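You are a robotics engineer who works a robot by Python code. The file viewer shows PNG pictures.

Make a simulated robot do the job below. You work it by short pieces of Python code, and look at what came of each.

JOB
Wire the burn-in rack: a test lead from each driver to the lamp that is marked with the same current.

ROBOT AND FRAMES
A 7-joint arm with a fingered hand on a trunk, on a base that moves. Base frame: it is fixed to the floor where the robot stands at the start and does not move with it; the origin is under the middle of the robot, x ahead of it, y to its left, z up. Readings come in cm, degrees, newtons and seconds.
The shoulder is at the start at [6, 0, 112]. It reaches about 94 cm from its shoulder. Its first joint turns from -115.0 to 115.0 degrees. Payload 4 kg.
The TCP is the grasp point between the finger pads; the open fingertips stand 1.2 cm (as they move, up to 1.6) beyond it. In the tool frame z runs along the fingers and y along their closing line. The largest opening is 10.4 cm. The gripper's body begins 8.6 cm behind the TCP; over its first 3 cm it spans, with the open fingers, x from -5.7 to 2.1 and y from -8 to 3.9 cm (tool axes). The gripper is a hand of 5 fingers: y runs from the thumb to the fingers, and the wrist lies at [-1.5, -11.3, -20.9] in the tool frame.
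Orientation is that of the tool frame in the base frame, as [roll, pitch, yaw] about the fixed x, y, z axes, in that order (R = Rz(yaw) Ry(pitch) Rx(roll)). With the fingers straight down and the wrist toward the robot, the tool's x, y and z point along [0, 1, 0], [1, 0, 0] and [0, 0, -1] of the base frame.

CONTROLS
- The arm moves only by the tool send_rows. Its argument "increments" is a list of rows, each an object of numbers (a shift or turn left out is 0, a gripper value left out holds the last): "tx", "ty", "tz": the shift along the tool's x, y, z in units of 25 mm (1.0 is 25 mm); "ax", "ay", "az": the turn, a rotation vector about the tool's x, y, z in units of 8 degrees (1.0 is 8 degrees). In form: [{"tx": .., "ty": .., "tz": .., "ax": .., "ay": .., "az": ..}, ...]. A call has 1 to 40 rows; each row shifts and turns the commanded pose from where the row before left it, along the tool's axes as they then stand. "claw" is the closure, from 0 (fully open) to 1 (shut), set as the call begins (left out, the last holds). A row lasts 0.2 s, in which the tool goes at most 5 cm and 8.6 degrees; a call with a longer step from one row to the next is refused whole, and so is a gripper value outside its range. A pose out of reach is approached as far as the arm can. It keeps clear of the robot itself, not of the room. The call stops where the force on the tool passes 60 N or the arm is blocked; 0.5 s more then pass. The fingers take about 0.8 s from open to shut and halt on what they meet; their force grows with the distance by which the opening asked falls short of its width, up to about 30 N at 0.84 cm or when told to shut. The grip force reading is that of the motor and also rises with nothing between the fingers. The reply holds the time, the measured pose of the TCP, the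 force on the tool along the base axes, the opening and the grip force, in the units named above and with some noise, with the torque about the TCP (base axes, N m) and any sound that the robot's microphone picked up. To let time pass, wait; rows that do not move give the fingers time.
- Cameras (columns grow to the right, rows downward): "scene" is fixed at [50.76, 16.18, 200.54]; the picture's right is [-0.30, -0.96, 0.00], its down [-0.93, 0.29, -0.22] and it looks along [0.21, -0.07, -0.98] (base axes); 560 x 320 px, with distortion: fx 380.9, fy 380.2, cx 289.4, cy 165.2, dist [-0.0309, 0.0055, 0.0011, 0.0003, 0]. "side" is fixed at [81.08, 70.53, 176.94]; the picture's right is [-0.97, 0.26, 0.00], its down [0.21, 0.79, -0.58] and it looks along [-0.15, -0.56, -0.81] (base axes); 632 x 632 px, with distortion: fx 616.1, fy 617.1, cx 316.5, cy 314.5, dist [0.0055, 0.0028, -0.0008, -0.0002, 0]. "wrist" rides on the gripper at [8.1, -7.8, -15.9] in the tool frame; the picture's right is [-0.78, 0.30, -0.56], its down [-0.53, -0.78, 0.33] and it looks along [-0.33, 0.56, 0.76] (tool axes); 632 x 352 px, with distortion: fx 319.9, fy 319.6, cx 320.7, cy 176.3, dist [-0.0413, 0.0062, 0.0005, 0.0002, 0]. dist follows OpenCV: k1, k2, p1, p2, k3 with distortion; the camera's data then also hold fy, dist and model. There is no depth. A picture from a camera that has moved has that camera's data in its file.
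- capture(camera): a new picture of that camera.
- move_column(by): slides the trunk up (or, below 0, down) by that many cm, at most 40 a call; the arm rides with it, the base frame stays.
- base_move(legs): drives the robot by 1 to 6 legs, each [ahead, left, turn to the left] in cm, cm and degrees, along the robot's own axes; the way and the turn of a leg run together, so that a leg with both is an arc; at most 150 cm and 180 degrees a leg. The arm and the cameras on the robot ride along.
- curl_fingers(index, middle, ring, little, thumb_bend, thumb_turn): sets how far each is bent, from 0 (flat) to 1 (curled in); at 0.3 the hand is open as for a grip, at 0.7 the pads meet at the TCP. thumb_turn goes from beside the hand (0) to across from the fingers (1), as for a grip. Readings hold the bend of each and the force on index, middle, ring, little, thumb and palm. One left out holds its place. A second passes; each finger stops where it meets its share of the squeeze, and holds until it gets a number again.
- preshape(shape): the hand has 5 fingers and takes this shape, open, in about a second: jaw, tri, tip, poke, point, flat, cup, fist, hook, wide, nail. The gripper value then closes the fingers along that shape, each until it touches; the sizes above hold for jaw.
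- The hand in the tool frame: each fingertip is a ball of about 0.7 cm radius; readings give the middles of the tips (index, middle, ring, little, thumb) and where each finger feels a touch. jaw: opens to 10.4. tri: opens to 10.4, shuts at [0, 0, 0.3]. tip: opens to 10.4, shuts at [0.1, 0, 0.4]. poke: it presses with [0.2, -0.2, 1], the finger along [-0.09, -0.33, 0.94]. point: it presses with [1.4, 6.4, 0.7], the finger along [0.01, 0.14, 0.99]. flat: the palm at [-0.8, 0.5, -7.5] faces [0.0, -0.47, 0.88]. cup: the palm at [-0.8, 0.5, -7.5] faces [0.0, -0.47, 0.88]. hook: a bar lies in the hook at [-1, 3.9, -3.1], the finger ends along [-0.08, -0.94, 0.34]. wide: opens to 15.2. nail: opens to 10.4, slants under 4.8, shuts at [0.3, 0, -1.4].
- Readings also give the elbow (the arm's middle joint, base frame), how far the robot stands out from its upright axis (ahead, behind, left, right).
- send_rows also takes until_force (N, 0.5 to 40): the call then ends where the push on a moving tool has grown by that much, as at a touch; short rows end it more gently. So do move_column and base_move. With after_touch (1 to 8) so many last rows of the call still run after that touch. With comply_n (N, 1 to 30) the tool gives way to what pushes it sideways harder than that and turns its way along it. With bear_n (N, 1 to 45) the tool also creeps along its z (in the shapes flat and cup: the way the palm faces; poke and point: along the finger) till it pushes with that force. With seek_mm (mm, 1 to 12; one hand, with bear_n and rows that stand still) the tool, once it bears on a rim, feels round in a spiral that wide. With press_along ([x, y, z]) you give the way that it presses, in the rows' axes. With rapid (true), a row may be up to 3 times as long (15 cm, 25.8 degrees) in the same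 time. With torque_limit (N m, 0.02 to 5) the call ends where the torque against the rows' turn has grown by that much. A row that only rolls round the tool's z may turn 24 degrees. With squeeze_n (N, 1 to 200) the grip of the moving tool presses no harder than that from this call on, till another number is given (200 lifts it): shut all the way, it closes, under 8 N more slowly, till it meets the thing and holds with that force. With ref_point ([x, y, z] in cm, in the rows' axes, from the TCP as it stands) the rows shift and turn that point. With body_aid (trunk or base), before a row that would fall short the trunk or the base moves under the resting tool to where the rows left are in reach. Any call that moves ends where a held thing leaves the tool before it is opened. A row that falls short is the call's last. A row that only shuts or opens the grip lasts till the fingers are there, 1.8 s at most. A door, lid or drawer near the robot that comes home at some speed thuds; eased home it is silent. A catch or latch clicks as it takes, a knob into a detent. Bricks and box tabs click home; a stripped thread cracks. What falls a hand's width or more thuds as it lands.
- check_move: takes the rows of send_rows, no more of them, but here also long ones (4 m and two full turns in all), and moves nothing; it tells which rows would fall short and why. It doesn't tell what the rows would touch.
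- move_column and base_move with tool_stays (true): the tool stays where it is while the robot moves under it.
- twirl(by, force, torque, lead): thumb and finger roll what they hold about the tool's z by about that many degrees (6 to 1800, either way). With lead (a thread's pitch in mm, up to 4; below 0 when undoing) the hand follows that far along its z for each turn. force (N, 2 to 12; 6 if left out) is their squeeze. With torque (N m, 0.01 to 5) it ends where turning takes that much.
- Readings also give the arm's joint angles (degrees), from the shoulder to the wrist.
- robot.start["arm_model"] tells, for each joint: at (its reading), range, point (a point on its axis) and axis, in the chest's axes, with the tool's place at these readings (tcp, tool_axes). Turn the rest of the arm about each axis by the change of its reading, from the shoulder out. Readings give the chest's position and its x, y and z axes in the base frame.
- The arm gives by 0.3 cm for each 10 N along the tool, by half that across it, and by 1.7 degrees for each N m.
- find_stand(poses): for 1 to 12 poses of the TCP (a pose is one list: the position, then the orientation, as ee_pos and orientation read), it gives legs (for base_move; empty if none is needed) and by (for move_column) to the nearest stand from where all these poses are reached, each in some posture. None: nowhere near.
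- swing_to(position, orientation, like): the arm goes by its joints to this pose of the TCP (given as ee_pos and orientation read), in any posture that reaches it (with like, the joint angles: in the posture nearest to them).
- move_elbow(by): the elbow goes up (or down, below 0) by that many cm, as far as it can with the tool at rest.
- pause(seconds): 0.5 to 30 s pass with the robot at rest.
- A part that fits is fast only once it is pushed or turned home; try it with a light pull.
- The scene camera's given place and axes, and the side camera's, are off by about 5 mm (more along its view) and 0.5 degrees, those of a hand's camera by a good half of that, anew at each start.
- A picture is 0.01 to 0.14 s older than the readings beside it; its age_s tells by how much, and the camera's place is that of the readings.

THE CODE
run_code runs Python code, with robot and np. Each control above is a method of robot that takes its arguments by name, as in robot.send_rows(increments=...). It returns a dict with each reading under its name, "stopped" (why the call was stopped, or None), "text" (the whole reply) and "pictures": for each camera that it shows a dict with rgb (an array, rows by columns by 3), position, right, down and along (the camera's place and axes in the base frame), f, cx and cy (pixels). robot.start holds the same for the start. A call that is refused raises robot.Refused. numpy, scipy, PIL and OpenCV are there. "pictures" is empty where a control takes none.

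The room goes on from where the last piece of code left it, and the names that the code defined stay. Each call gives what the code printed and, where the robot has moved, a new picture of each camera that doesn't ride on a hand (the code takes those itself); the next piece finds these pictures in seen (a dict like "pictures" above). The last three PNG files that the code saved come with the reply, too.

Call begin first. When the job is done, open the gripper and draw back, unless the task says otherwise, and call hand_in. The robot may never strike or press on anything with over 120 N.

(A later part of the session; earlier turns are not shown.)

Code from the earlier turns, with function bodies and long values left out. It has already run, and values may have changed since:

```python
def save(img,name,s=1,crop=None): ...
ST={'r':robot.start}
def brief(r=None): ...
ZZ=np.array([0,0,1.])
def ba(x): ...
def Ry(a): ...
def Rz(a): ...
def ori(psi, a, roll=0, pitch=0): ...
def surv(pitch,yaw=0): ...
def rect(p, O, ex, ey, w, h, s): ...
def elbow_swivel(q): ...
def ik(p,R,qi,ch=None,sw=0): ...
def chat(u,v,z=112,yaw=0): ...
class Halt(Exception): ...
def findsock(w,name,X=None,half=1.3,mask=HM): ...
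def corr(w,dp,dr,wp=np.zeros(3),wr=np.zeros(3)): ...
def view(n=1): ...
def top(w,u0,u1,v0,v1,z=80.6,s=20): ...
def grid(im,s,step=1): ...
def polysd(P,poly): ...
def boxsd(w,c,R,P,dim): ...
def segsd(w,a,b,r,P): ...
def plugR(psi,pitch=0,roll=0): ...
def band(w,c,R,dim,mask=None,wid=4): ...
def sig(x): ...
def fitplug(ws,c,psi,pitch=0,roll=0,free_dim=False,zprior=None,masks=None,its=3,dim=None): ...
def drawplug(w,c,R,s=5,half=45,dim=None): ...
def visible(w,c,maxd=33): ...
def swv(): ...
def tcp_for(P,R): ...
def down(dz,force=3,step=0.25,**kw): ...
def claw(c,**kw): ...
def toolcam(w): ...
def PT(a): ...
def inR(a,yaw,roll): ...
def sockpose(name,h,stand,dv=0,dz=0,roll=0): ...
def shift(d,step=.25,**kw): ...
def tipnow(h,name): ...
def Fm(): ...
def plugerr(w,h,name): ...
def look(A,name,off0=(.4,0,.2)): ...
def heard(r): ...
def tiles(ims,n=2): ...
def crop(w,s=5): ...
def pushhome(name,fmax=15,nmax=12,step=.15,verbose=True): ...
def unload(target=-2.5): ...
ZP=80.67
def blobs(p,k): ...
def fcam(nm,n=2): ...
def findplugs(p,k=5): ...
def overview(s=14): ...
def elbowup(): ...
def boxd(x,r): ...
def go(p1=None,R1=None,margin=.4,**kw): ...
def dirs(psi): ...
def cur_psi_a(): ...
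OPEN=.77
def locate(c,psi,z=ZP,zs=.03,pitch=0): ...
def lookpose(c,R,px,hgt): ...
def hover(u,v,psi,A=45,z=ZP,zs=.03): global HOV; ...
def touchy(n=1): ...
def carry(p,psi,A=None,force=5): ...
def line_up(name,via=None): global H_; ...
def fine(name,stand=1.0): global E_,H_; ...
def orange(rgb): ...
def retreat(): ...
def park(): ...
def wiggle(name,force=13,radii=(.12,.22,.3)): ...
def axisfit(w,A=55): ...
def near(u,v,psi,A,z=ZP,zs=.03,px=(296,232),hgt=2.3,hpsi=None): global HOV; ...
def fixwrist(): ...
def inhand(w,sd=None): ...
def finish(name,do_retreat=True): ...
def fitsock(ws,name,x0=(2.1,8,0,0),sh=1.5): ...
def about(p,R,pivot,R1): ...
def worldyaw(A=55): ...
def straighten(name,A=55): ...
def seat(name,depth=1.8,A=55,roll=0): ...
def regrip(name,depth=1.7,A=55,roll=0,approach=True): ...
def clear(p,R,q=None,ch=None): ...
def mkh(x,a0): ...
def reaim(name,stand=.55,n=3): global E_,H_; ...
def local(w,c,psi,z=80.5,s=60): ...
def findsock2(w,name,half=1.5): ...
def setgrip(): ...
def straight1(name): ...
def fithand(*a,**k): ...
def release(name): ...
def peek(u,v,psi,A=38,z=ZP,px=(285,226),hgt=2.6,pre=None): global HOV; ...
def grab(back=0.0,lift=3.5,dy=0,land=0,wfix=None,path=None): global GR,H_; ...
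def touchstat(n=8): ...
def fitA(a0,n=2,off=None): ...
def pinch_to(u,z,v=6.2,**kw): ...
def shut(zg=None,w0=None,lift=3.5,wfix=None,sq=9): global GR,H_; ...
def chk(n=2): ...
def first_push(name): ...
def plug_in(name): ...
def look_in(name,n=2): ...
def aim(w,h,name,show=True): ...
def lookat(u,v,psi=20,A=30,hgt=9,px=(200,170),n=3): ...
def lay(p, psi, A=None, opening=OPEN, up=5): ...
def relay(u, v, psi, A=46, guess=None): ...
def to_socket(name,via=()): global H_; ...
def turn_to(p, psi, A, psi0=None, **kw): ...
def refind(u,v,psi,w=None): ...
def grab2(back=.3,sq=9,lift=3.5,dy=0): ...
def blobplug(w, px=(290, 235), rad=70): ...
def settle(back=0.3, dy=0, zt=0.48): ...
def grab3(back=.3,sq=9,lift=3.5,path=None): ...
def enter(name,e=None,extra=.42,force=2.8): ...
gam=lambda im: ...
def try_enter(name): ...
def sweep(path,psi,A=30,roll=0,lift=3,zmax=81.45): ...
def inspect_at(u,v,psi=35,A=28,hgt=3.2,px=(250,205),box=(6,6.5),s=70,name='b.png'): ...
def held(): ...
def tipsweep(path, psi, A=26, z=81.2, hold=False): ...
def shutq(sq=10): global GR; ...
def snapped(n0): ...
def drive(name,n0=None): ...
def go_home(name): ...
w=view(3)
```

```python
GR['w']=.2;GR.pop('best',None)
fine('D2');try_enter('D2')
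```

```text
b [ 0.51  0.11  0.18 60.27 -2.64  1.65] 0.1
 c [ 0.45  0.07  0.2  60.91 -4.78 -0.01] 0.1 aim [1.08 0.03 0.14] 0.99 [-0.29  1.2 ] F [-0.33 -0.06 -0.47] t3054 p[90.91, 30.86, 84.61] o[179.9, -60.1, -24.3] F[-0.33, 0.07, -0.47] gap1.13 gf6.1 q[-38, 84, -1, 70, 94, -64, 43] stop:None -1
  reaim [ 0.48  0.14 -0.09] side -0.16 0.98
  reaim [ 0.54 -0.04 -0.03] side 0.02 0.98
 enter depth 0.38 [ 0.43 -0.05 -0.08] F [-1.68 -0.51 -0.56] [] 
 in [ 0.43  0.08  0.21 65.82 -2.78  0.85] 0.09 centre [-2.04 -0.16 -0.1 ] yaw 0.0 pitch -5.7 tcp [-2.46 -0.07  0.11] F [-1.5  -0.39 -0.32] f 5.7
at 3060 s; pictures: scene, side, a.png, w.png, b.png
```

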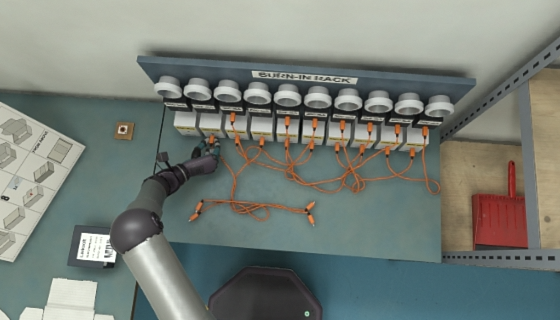

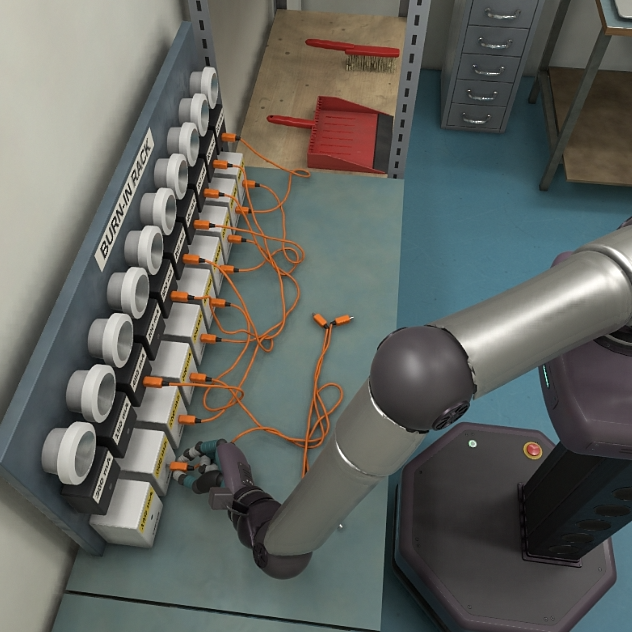

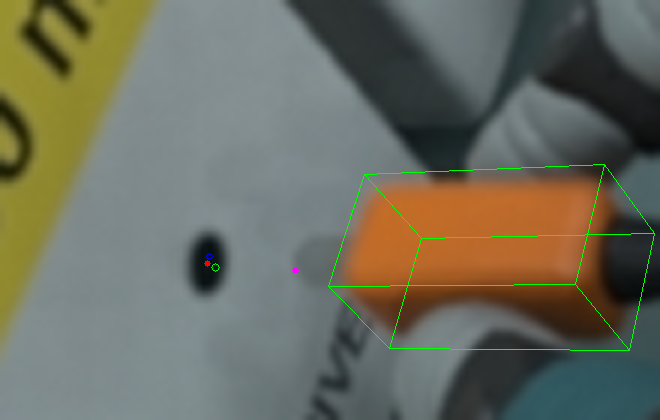

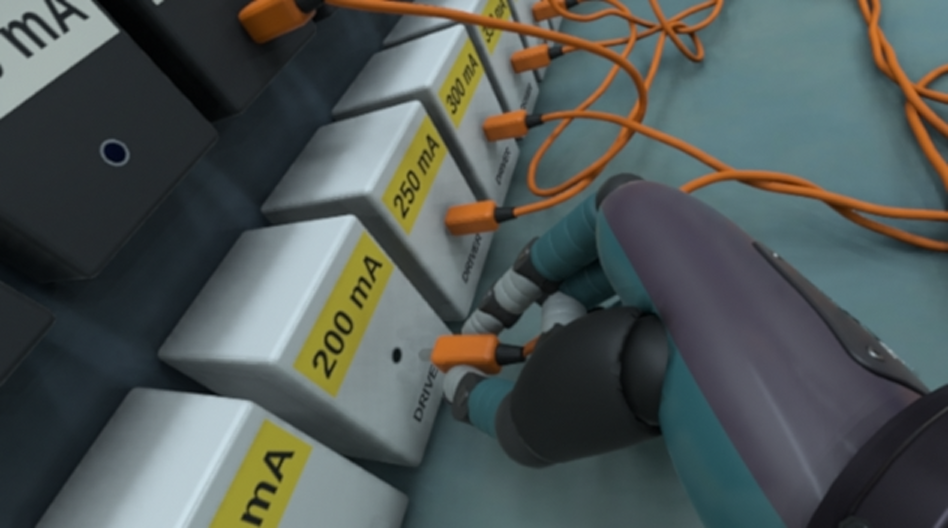

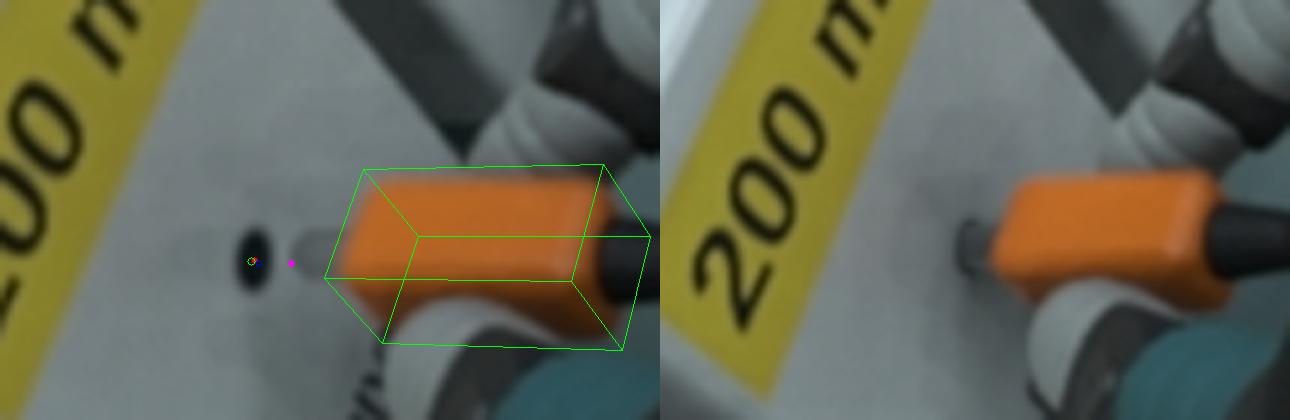

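```python
shift(-ZZ*.14);go_home('D2')
```

```text
grip raised [12.4, 0.0, 0.1, 0.0, 12.1, 0.1]
 push [(-2.2, -1.2, -0.5, -2.28), (-4.2, -0.8, -0.2, -2.27), (-6.1, -1.9, -0.3, -1.92), (-7.9, -1.6, -0.3, -1.92), (-9.0, -0.4, -0.4, -1.88)]
 in [ 0.37  0.22  0.24 62.42 -5.82 -4.63] 0.15 centre [-1.53 -0.25 -0.22] yaw 3.0 pitch -2.5 tcp [-1.88 -0.02  0.02] F [-8.73 -0.68 -0.49] f 25.4
 wiggle 0.1 [-8.32 -0.71 -1.5 ] [-1.42  0.14 -0.07] ['heard: snap'] None
   [  0.33   0.23   0.21  61.96  -4.11 -12.74] 0.15 centre [-1.09 -0.12 -0.26] yaw -1.5 pitch -0.4 [-8.13 -1.21 -0.54] 23.8 [ 0.1  -1.02  0.27]
D2 SNAP
at 3086 s; pictures: scene, side, b.png, c.png
```

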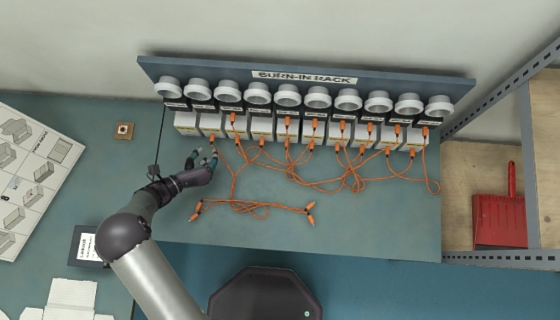

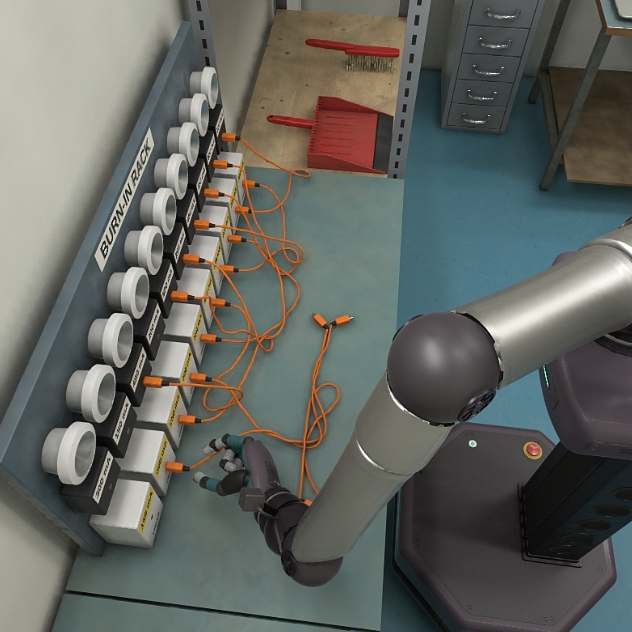

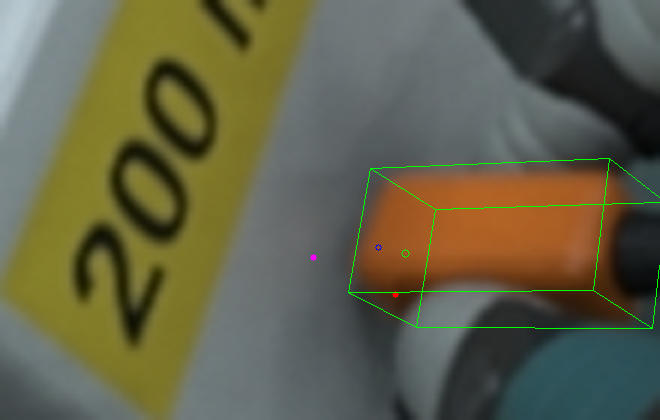

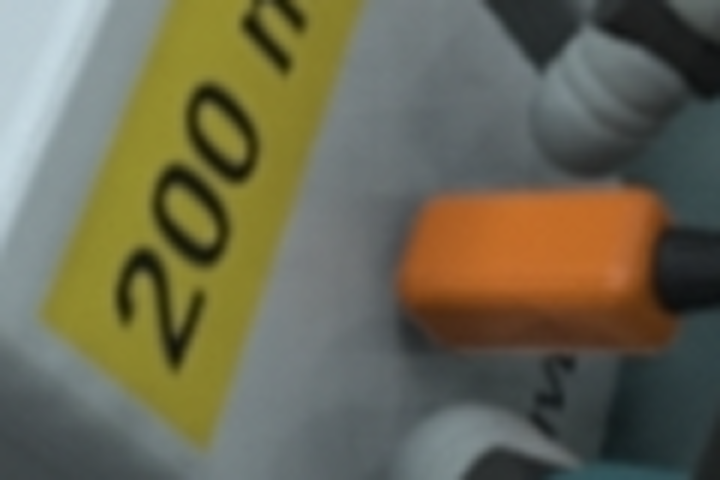

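```python
go(ba([63,62,93]),fix=False,quiet=True,until_force=5)
turn_to(ba([56,56,93]),60,32);elbowup();claw(OPEN)
turn_to(ba([55,58,88]),120,32)
w=inspect_at(53,64,psi=128,A=33,hgt=3.2,px=(270,210),box=(6,8),s=70,name='a.png');save(w,'w.png',2);overview()
```

```text
0:(50.4,65.7,133) 1:(53.9,64.6,160) 2:(76.8,60.9,-7) 3:(76.8,52.5,-3) 4:(76.9,44.6,10) 5:(76.8,35.9,-9) 6:(77.0,27.7,-9) 7:(77.0,19.3,-14) 8:(76.8,11.0,-10)
at 3100 s; pictures: scene, side, a.png, w.png, ov.png
```

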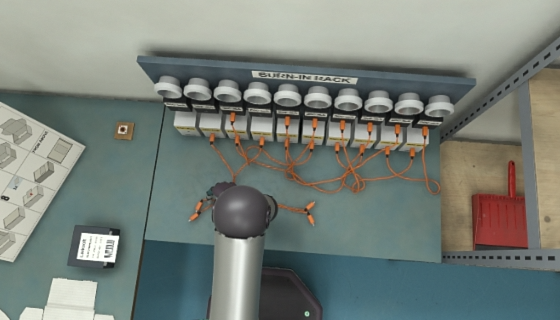

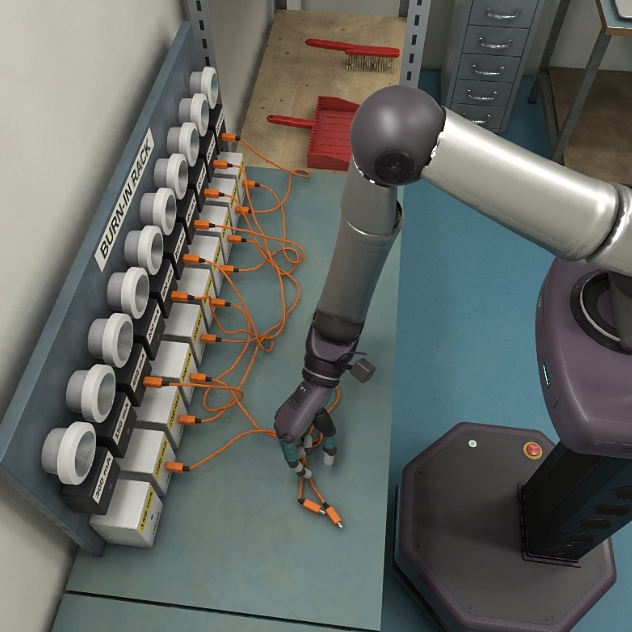

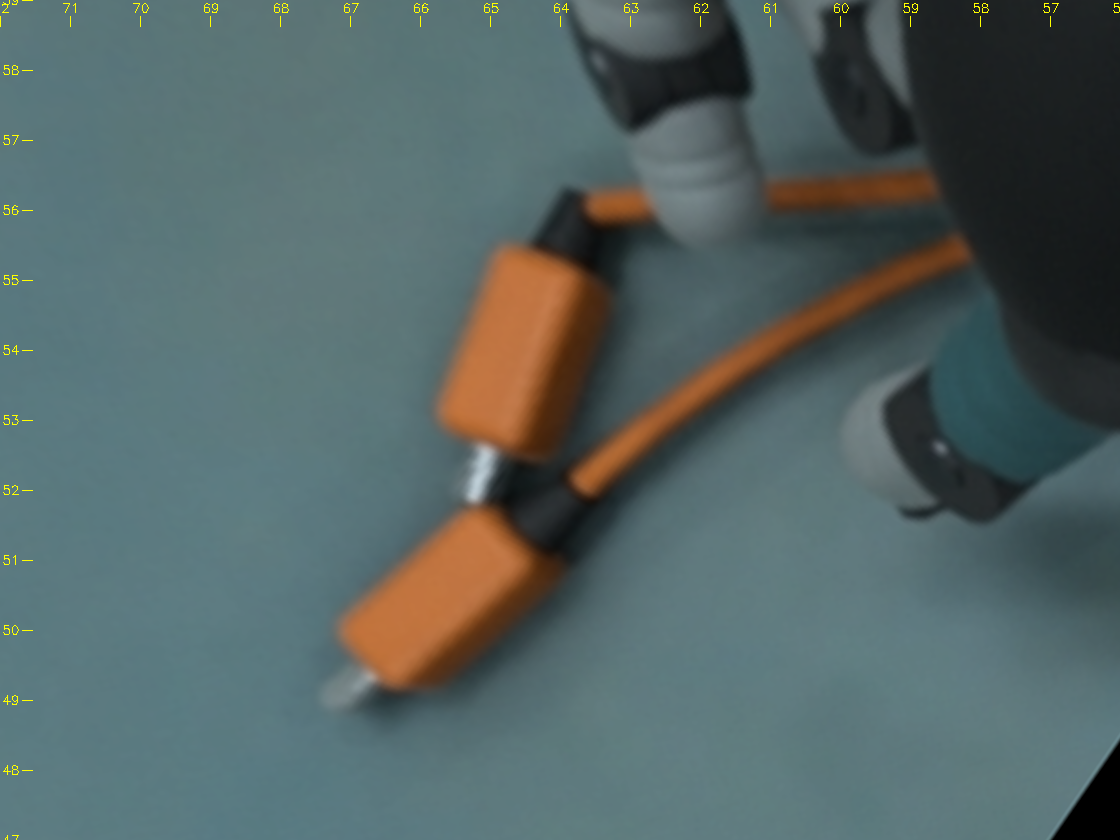

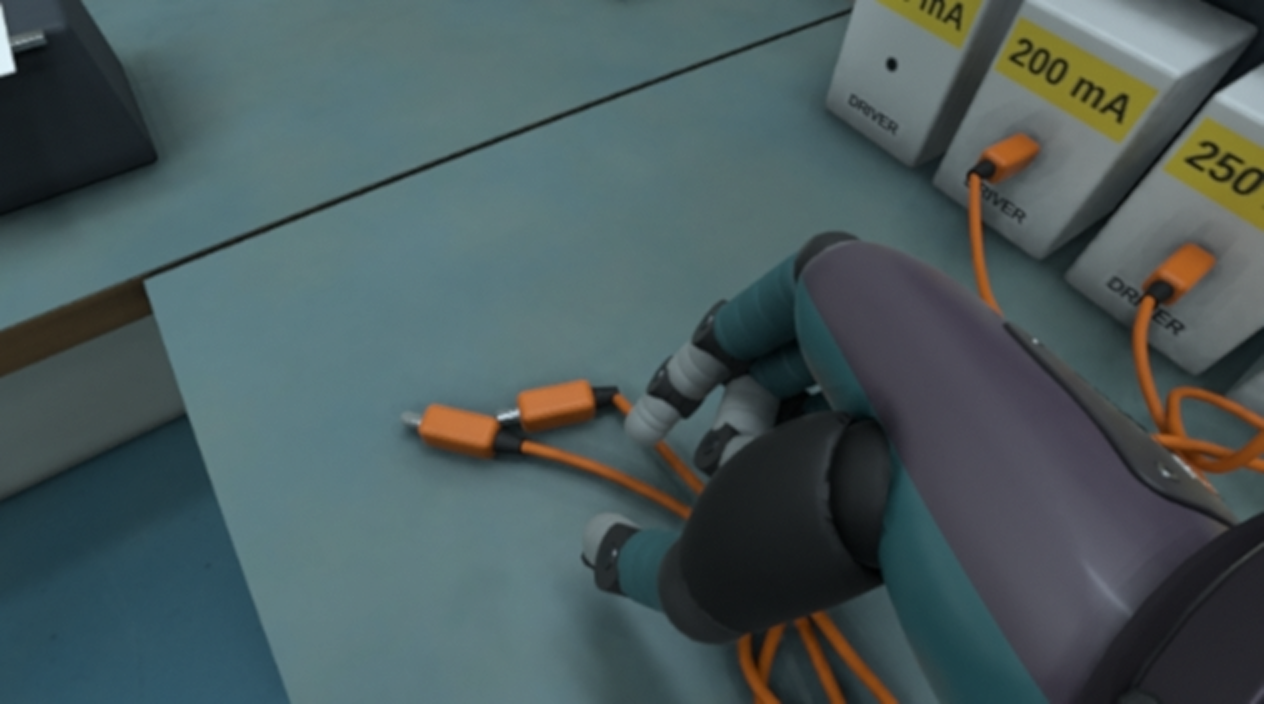

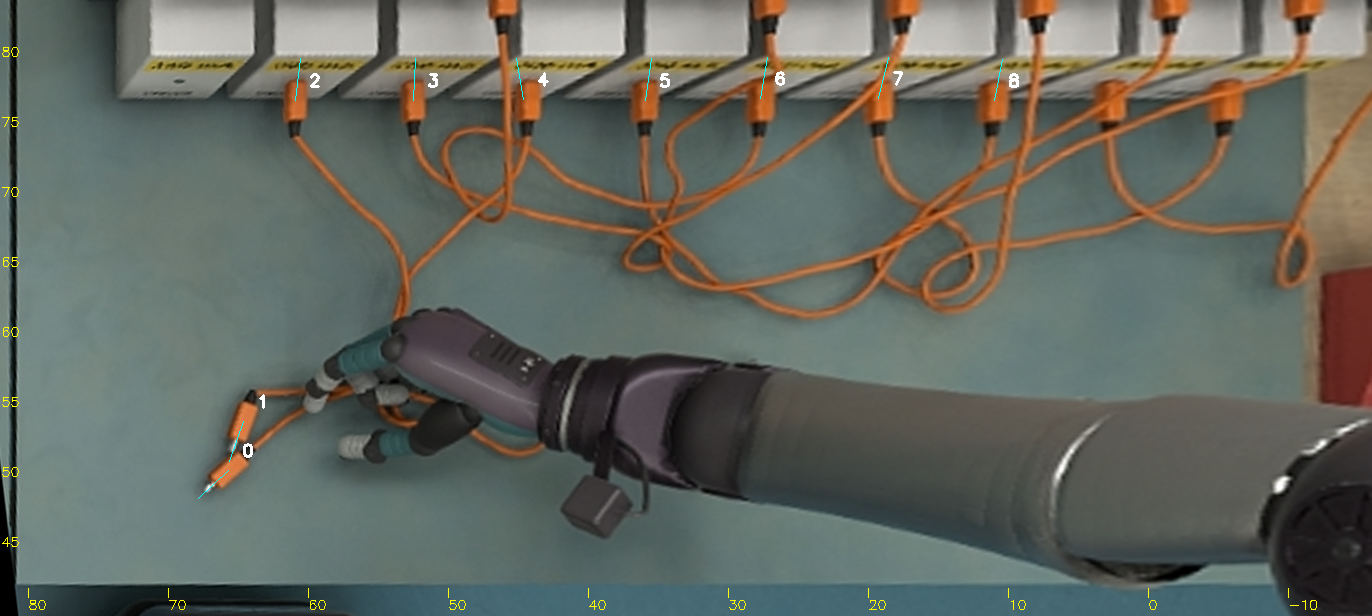

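```python
R=ori(150,38);go(lookpose(ba([54,64.5,ZP]),R,(285,226),2.6),R,fix=False,quiet=True,step=1,until_force=4)
w=view(3);x,e,n=fitplug([w],ba([54,64.5,ZP]),163,zprior=(ZP,.02),its=4);print(x[:6],e,n,brief(),swv())
save(np.hstack([drawplug(w,ba(x[:3]),plugR(*x[3:6]),s=4,half=70)[:560],local(w,ba(x[:3]),152)[:560]]),'a.png')
```

```text
[ 54.05  64.52  80.67 159.06  -1.82  -1.58] 0.12804339474456938 [554] t3102 p[74.65, 36.9, 83.52] o[-179.6, -37.9, 128.3] F[-0.08, -0.09, -0.03] gap2.37 gf0.1 q[-6, 74, -6, 83, -109, -61, 78] stop:None -6.195714154751251
at 3102 s; pictures: scene, side, a.png
```

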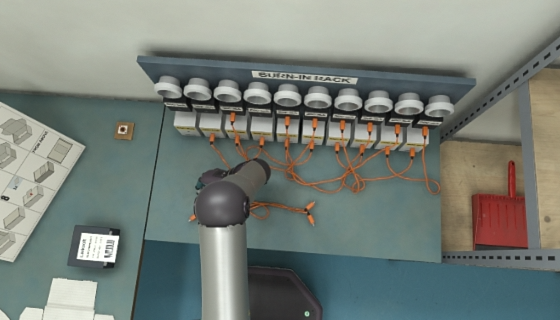

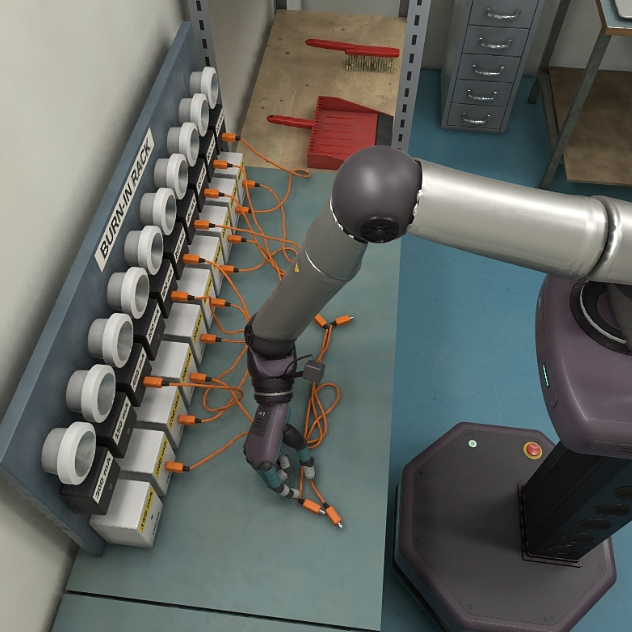

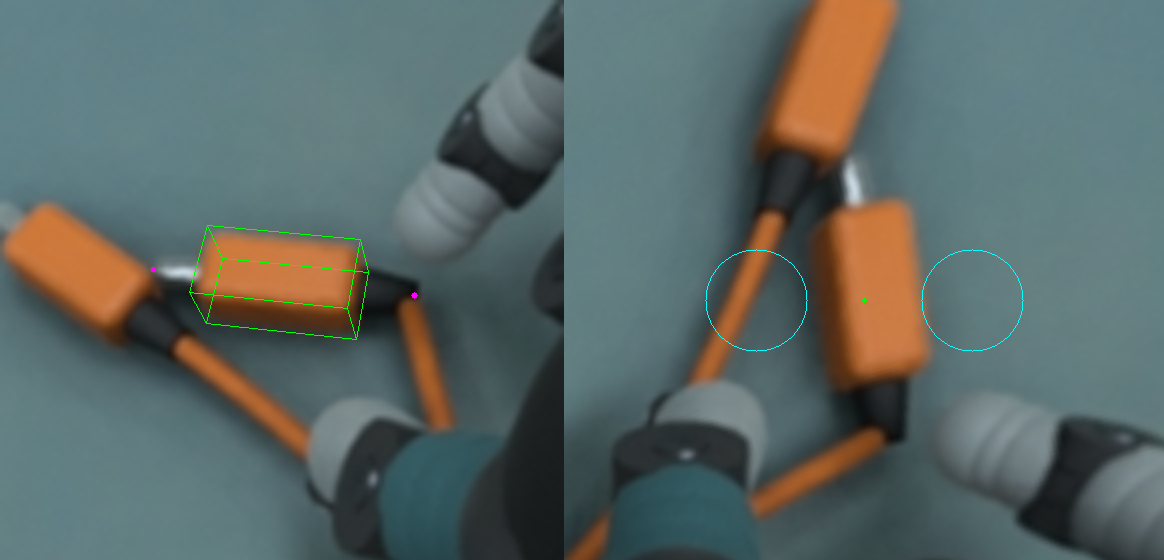

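```python
HOV=dict(c=ba(x[:3]),psi=155,A=41,pitch=-2)
grab3(back=.4,sq=13,lift=3,path=[(-1.7,.45),(-.45,.3),(-.4,.1)]);save(view(1),'w.png',1.5)
```

```text
down z 81.25 [0.1, 0.0, 0.0, 0.0, 0.9, 0.0] [None, None, None, None, [-0.5, -2.21, 1.19]]
 at [54.62 64.32 81.26] [0.1, 0.1, 0.0, 0.0, 0.8, 0.0]
  bottom z 81.28 [ 54.08  64.61  80.66 161.36  -1.1   -8.25] 0.16 err -0.05 0.06 [0.1, 0.1, 0.1, 0.1, 0.0, 0.1]
 shut 1.05 13.7 [11.7, 0.1, 0.0, 0.0, 11.7, 0.0] [[0.17, 0.6, 0.33], None, None, None, [0.0, -0.74, 0.34]]
 held [  0.77  -0.18   0.61  22.6  -13.22   3.46] 0.25 w0 0.61 gf 12.7 gap 1.05 F [ 0.17  0.04 -0.33] [0.09, 1.01, 0.4] [-0.05, -1.26, 0.1]
at 3117 s; pictures: scene, side, b.png, w.png
```

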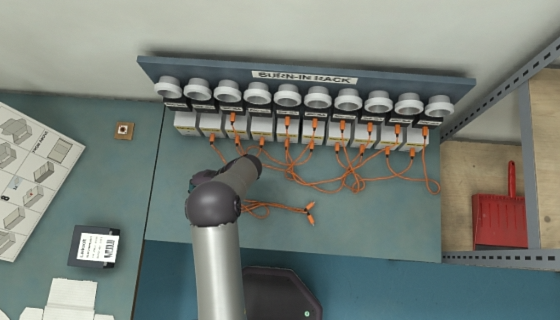

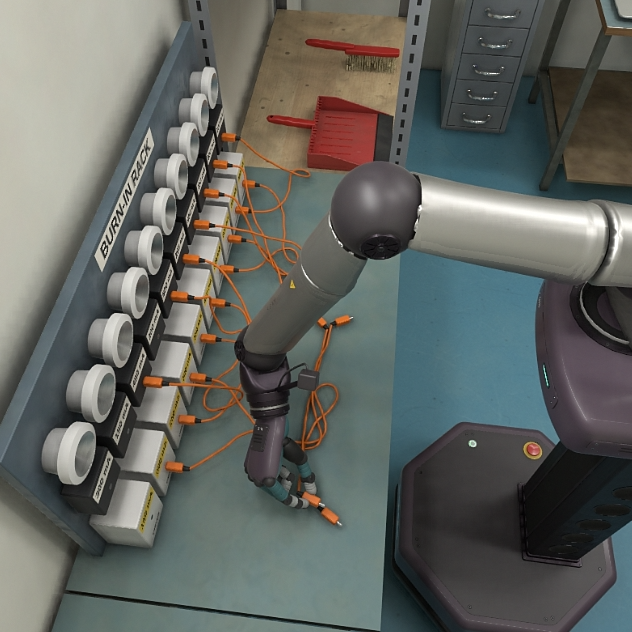

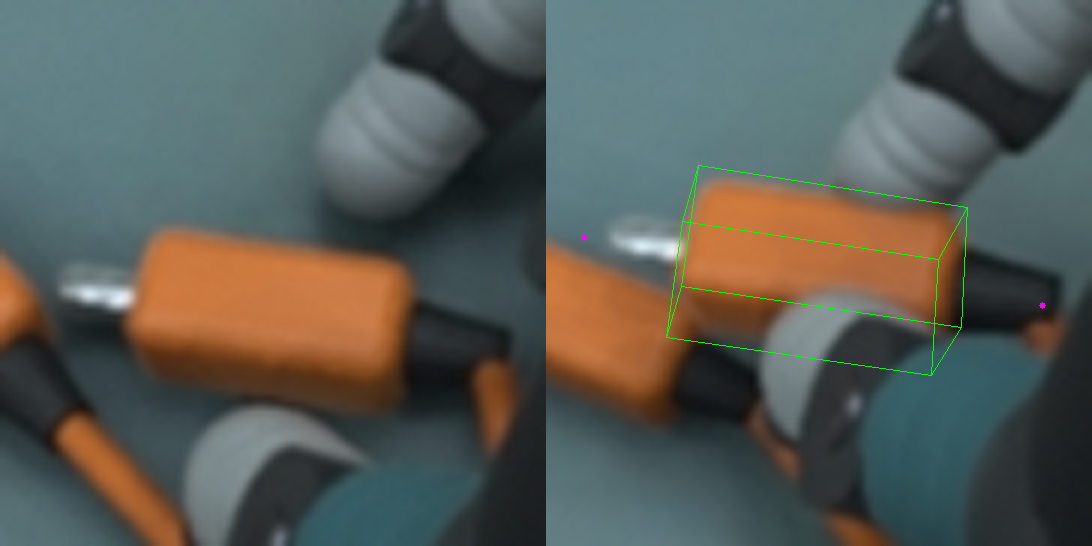

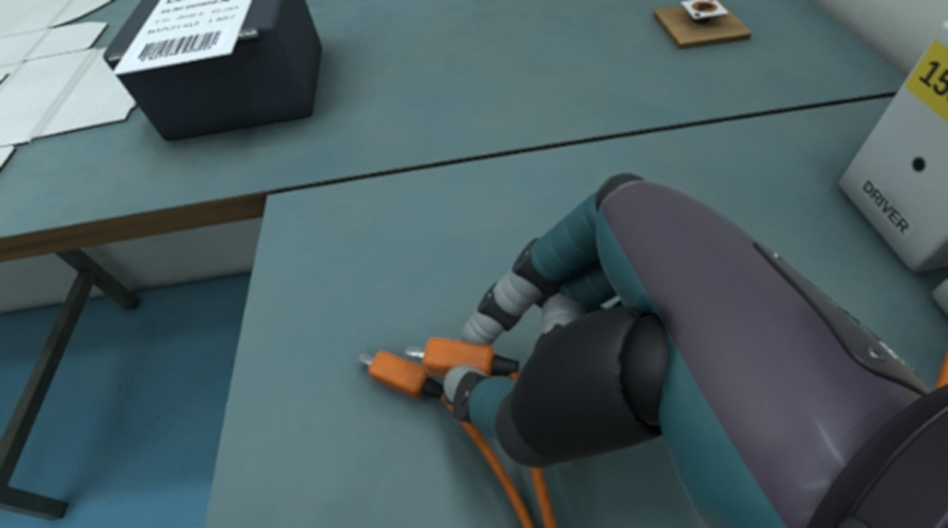

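```python
GR['A']=41
carry(ba([57,65.5,84.3]),110);chk(1)
carry(ba([61,67,84.3]),70);chk(1)
carry(ba([65,71,84.3]),62);w,h=chk(2);save(w,'w.png',1.5);overview()
```

```text
chk [56.9 65.5 84.2] [ 0.71 -0.14  0.63 41.58 -4.54 -3.26] 0.09 F [-0.51  0.08 -0.17] f 11.5 1.05 [0.09, 1.01, 0.4] [-0.05, -1.26, 0.1]
  chk [60.9 67.2 84.4] [ 0.75 -0.13  0.62 41.01 -3.39 -1.59] 0.09 F [-0.22 -0.03 -0.11] f 11.4 1.05 [0.09, 1.01, 0.4] [-0.05, -1.26, 0.1]
  chk [65.  70.9 84.4] [ 0.75 -0.13  0.63 41.1  -3.3  -1.43] 0.09 F [-0.34 -0.12 -0.32] f 11.3 1.05 [0.09, 1.01, 0.4] [-0.05, -1.26, 0.1]
0:(66.0,71.0,70) 1:(52.3,67.1,-163) 2:(76.8,60.9,-7) 3:(76.8,52.4,-2) 4:(76.8,35.9,-7) 5:(57.0,31.8,-87) 6:(53.6,31.4,-120) 7:(77.0,19.2,-14) 8:(76.8,11.0,-10)
at 3127 s; pictures: scene, side, w.png, ov.png
```

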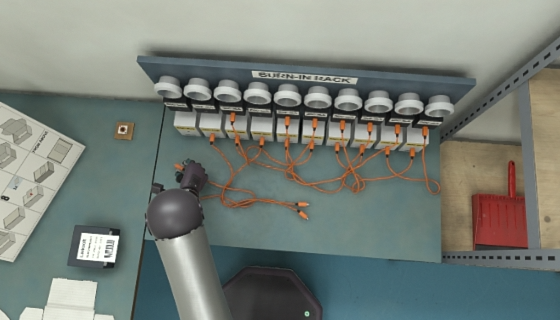

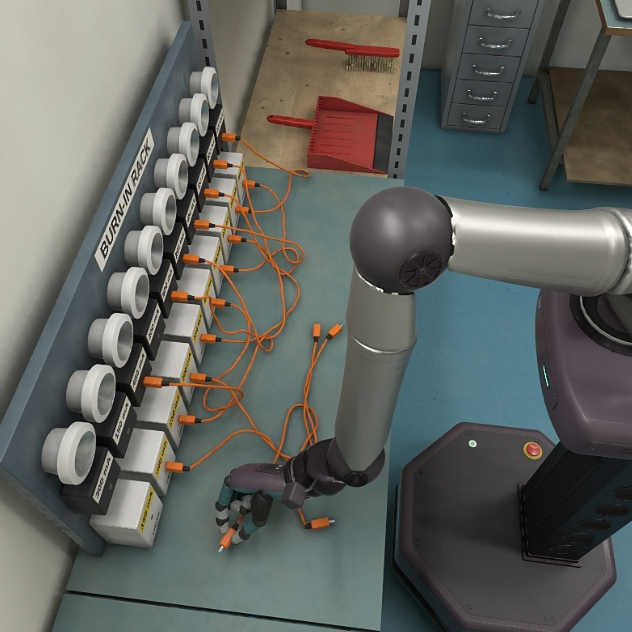

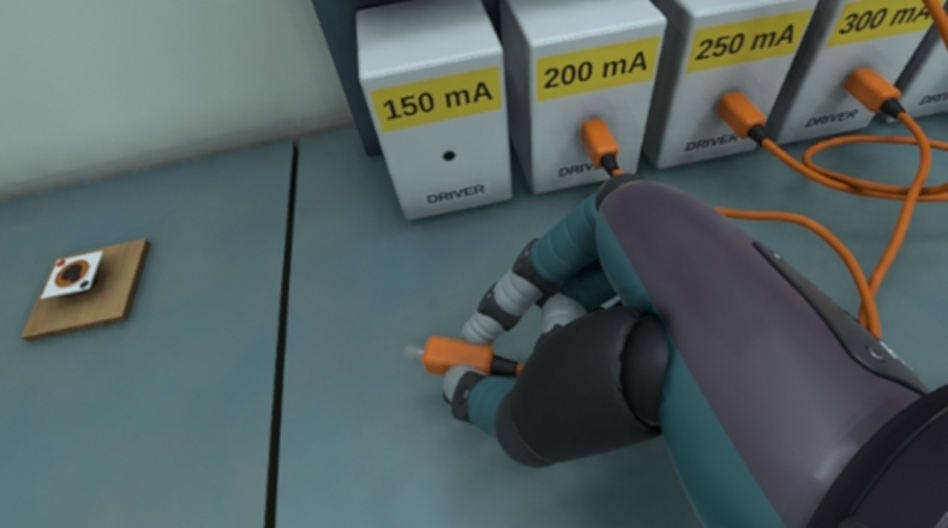

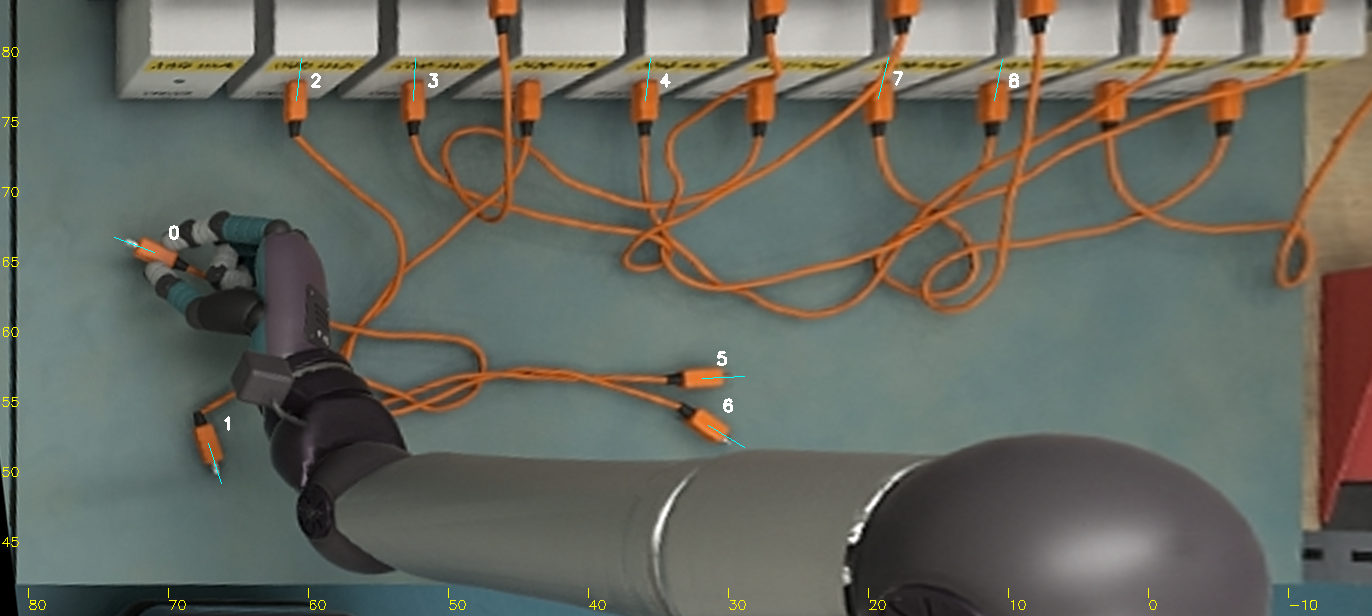

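```python
carry(ba([69,76,84.4]),55);chk(1)
carry(ba([70.5,73,85]),30);chk(1)
carry(ba([70.5,70.4,85.1]),0);w,h=chk(2);save(w,'w.png',1.5);print(brief(),swv());overview()
```

```text
chk [68.9 75.9 84.5] [ 0.74 -0.13  0.62 41.09 -3.46 -1.23] 0.09 F [ 0.03  0.3  -0.18] f 11.3 1.05 [0.09, 1.01, 0.4] [-0.05, -1.26, 0.1]
  chk [70.4 73.  84.9] [ 0.7  -0.15  0.62 41.18 -4.89 -1.75] 0.1 F [ 0.01 -0.61 -0.22] f 11.4 1.04 [0.09, 1.01, 0.4] [-0.05, -1.26, 0.1]
  chk [70.7 70.3 85. ] [ 0.73 -0.13  0.63 41.11 -4.31 -2.5 ] 0.1 F [ 0.12 -0.12 -0.12] f 11.3 1.05 [0.09, 1.01, 0.4] [-0.05, -1.26, 0.1]
t3136 p[91.59, 39.4, 84.95] o[179.8, -41.4, -21.8] F[0.07, -0.16, -0.12] gap1.05 gf12.8 q[-32, 82, 19, 63, 96, -73, 16] stop:None 20.72520853867401
0:(72.5,69.5,8) 1:(76.8,60.8,-5) 2:(76.8,52.5,-3) 3:(76.8,35.9,-8) 4:(57.5,34.4,-101) 5:(54.5,34.0,-115) 6:(77.0,27.6,-9) 7:(76.8,11.0,-9)
at 3136 s; pictures: scene, side, w.png, ov.png
```

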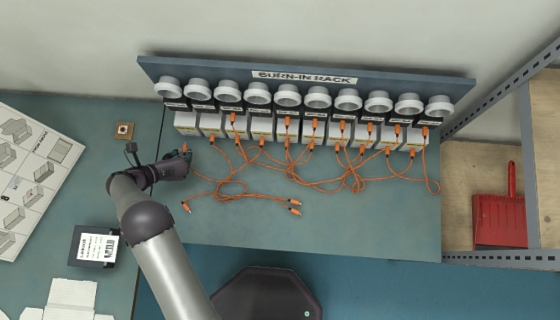

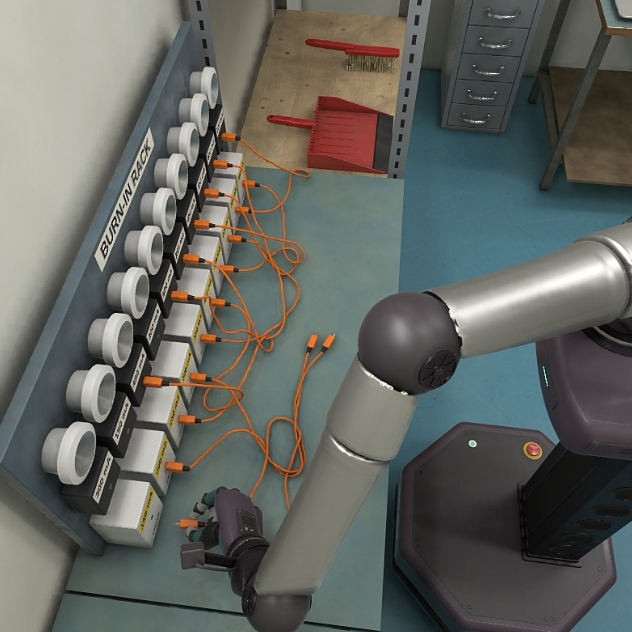

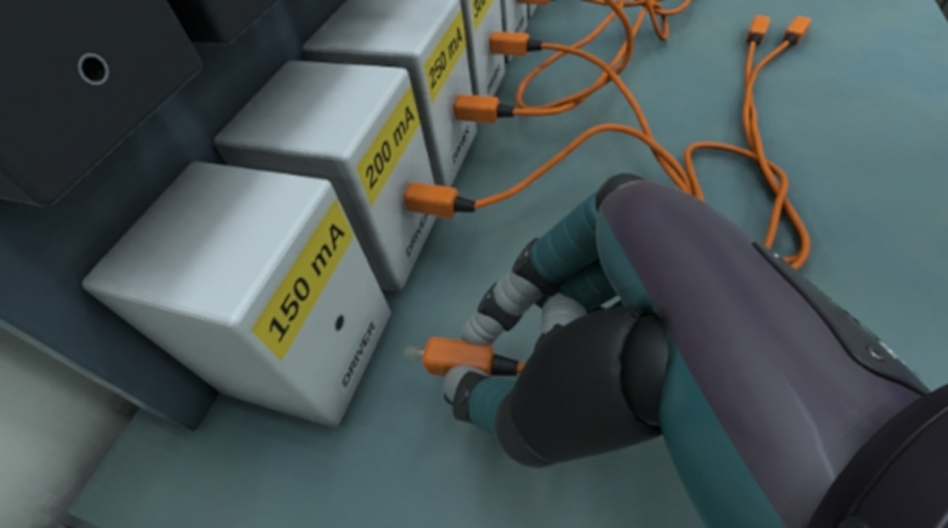

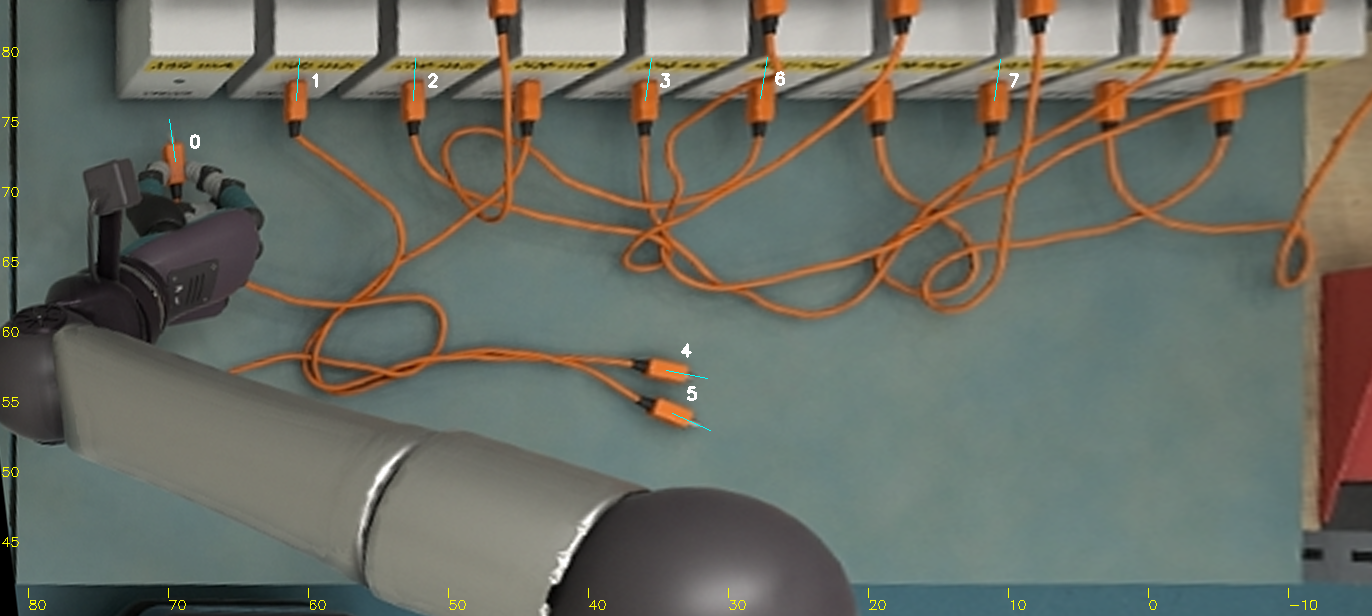

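```python
GR.pop('best',None);fine('D1');try_enter('D1')
```

```text
b [ 0.73 -0.13  0.62 41.28 -4.25 -2.19] 0.1
 c [ 0.74 -0.14  0.62 40.84 -4.39 -1.36] 0.1 aim [1.07 0.07 0.01] 0.98 [-0.56  1.79] F [ 0.39 -0.53 -0.09] t3138 p[93.53, 38.33, 85.01] o[-179.7, -41.2, -26.1] F[0.17, -0.64, -0.09] gap1.05 gf13.2 q[-32, 85, 20, 55, 99, -75, 12] stop:None 22
  reaim [ 0.55 -0.06  0.01] side 0.05 0.98
 enter depth 0.42 [0.45 0.05 0.14] F [-2.69 -0.53 -0.23] [] 
 in [ 0.71 -0.12  0.64 43.9  -2.64 -0.25] 0.11 centre [-1.99 -0.07  0.1 ] yaw -1.4 pitch -2.9 tcp [-2.7  -0.14  0.74] F [-3.03 -0.23 -0.02] f 11.5
at 3143 s; pictures: scene, side, a.png, w.png, b.png
```

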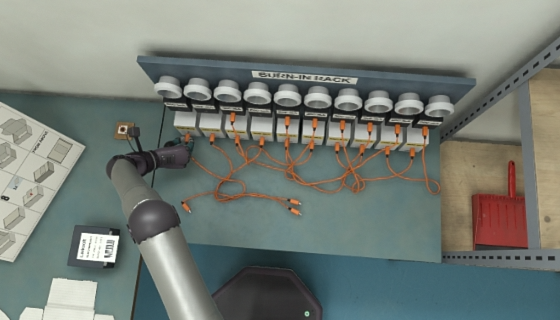

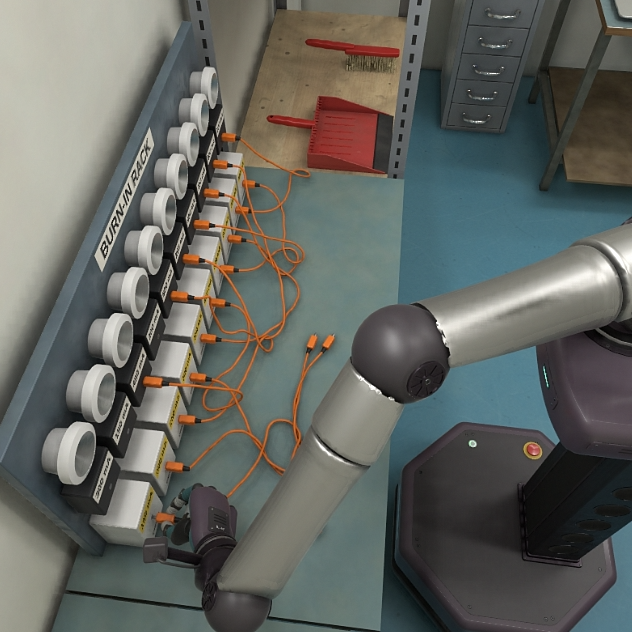

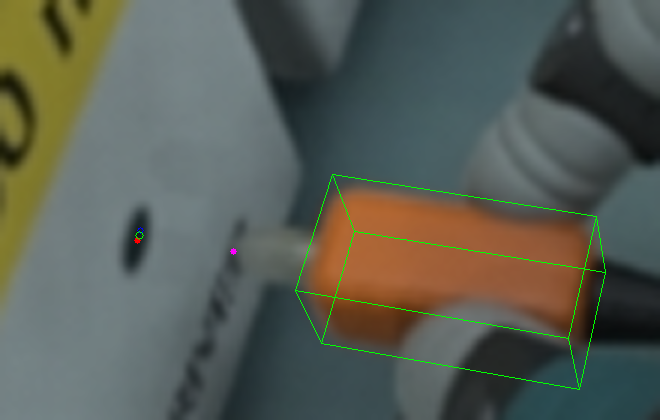

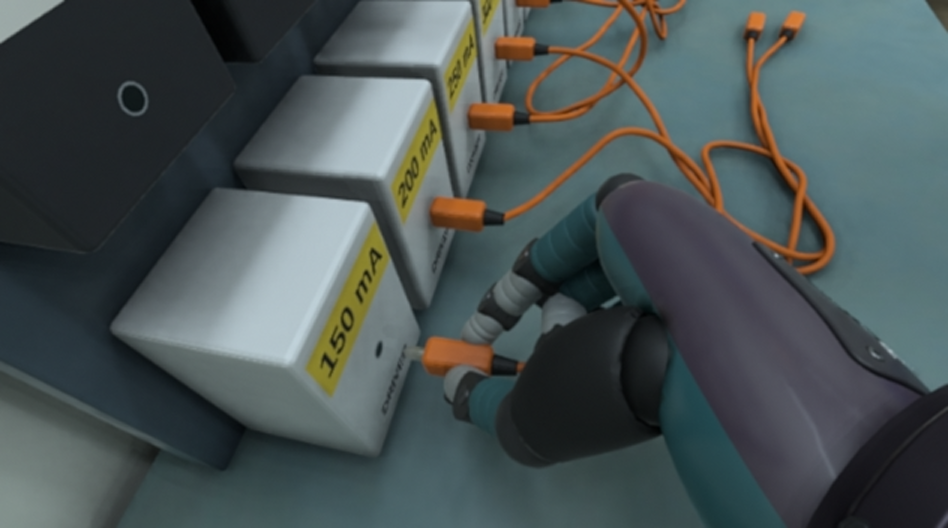

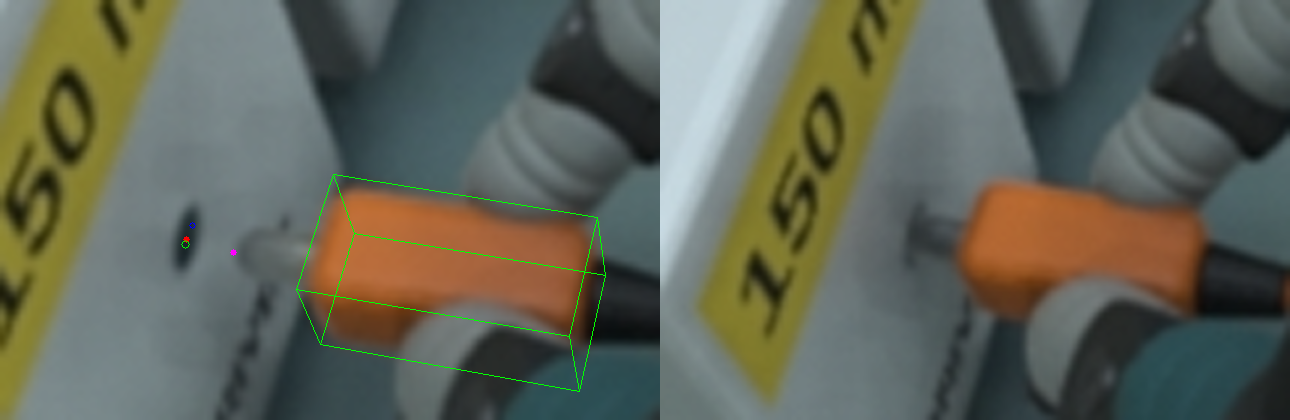

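```python
shift(-ZZ*.06);go_home('D1')
```

```text
push [(-4.7, -0.3, 0.3, -2.55), (-7.2, -0.1, 0.9, -2.5), (-8.9, -0.8, 1.3, -2.2)]
 in [ 0.57 -0.03  0.63 41.77 -4.37 -4.69] 0.11 centre [-1.64 -0.11 -0.04] yaw 0.0 pitch -0.9 tcp [-2.21 -0.1   0.59] F [-8.86 -0.63  1.68] f 14.6
 wiggle 0.1 [-8.25 -0.36  0.3 ] [-1.81  0.07  0.62] ['heard: snap'] None
   [ 0.6  -0.05  0.63 39.62 -3.11 -5.  ] 0.13 centre [-1.21  0.07 -0.01] yaw -1.0 pitch 1.6 [-8.55  0.17  0.71] 22.6 [ 0.06 -1.03  0.23]
D1 SNAP
at 3164 s; pictures: scene, side, b.png, c.png
```

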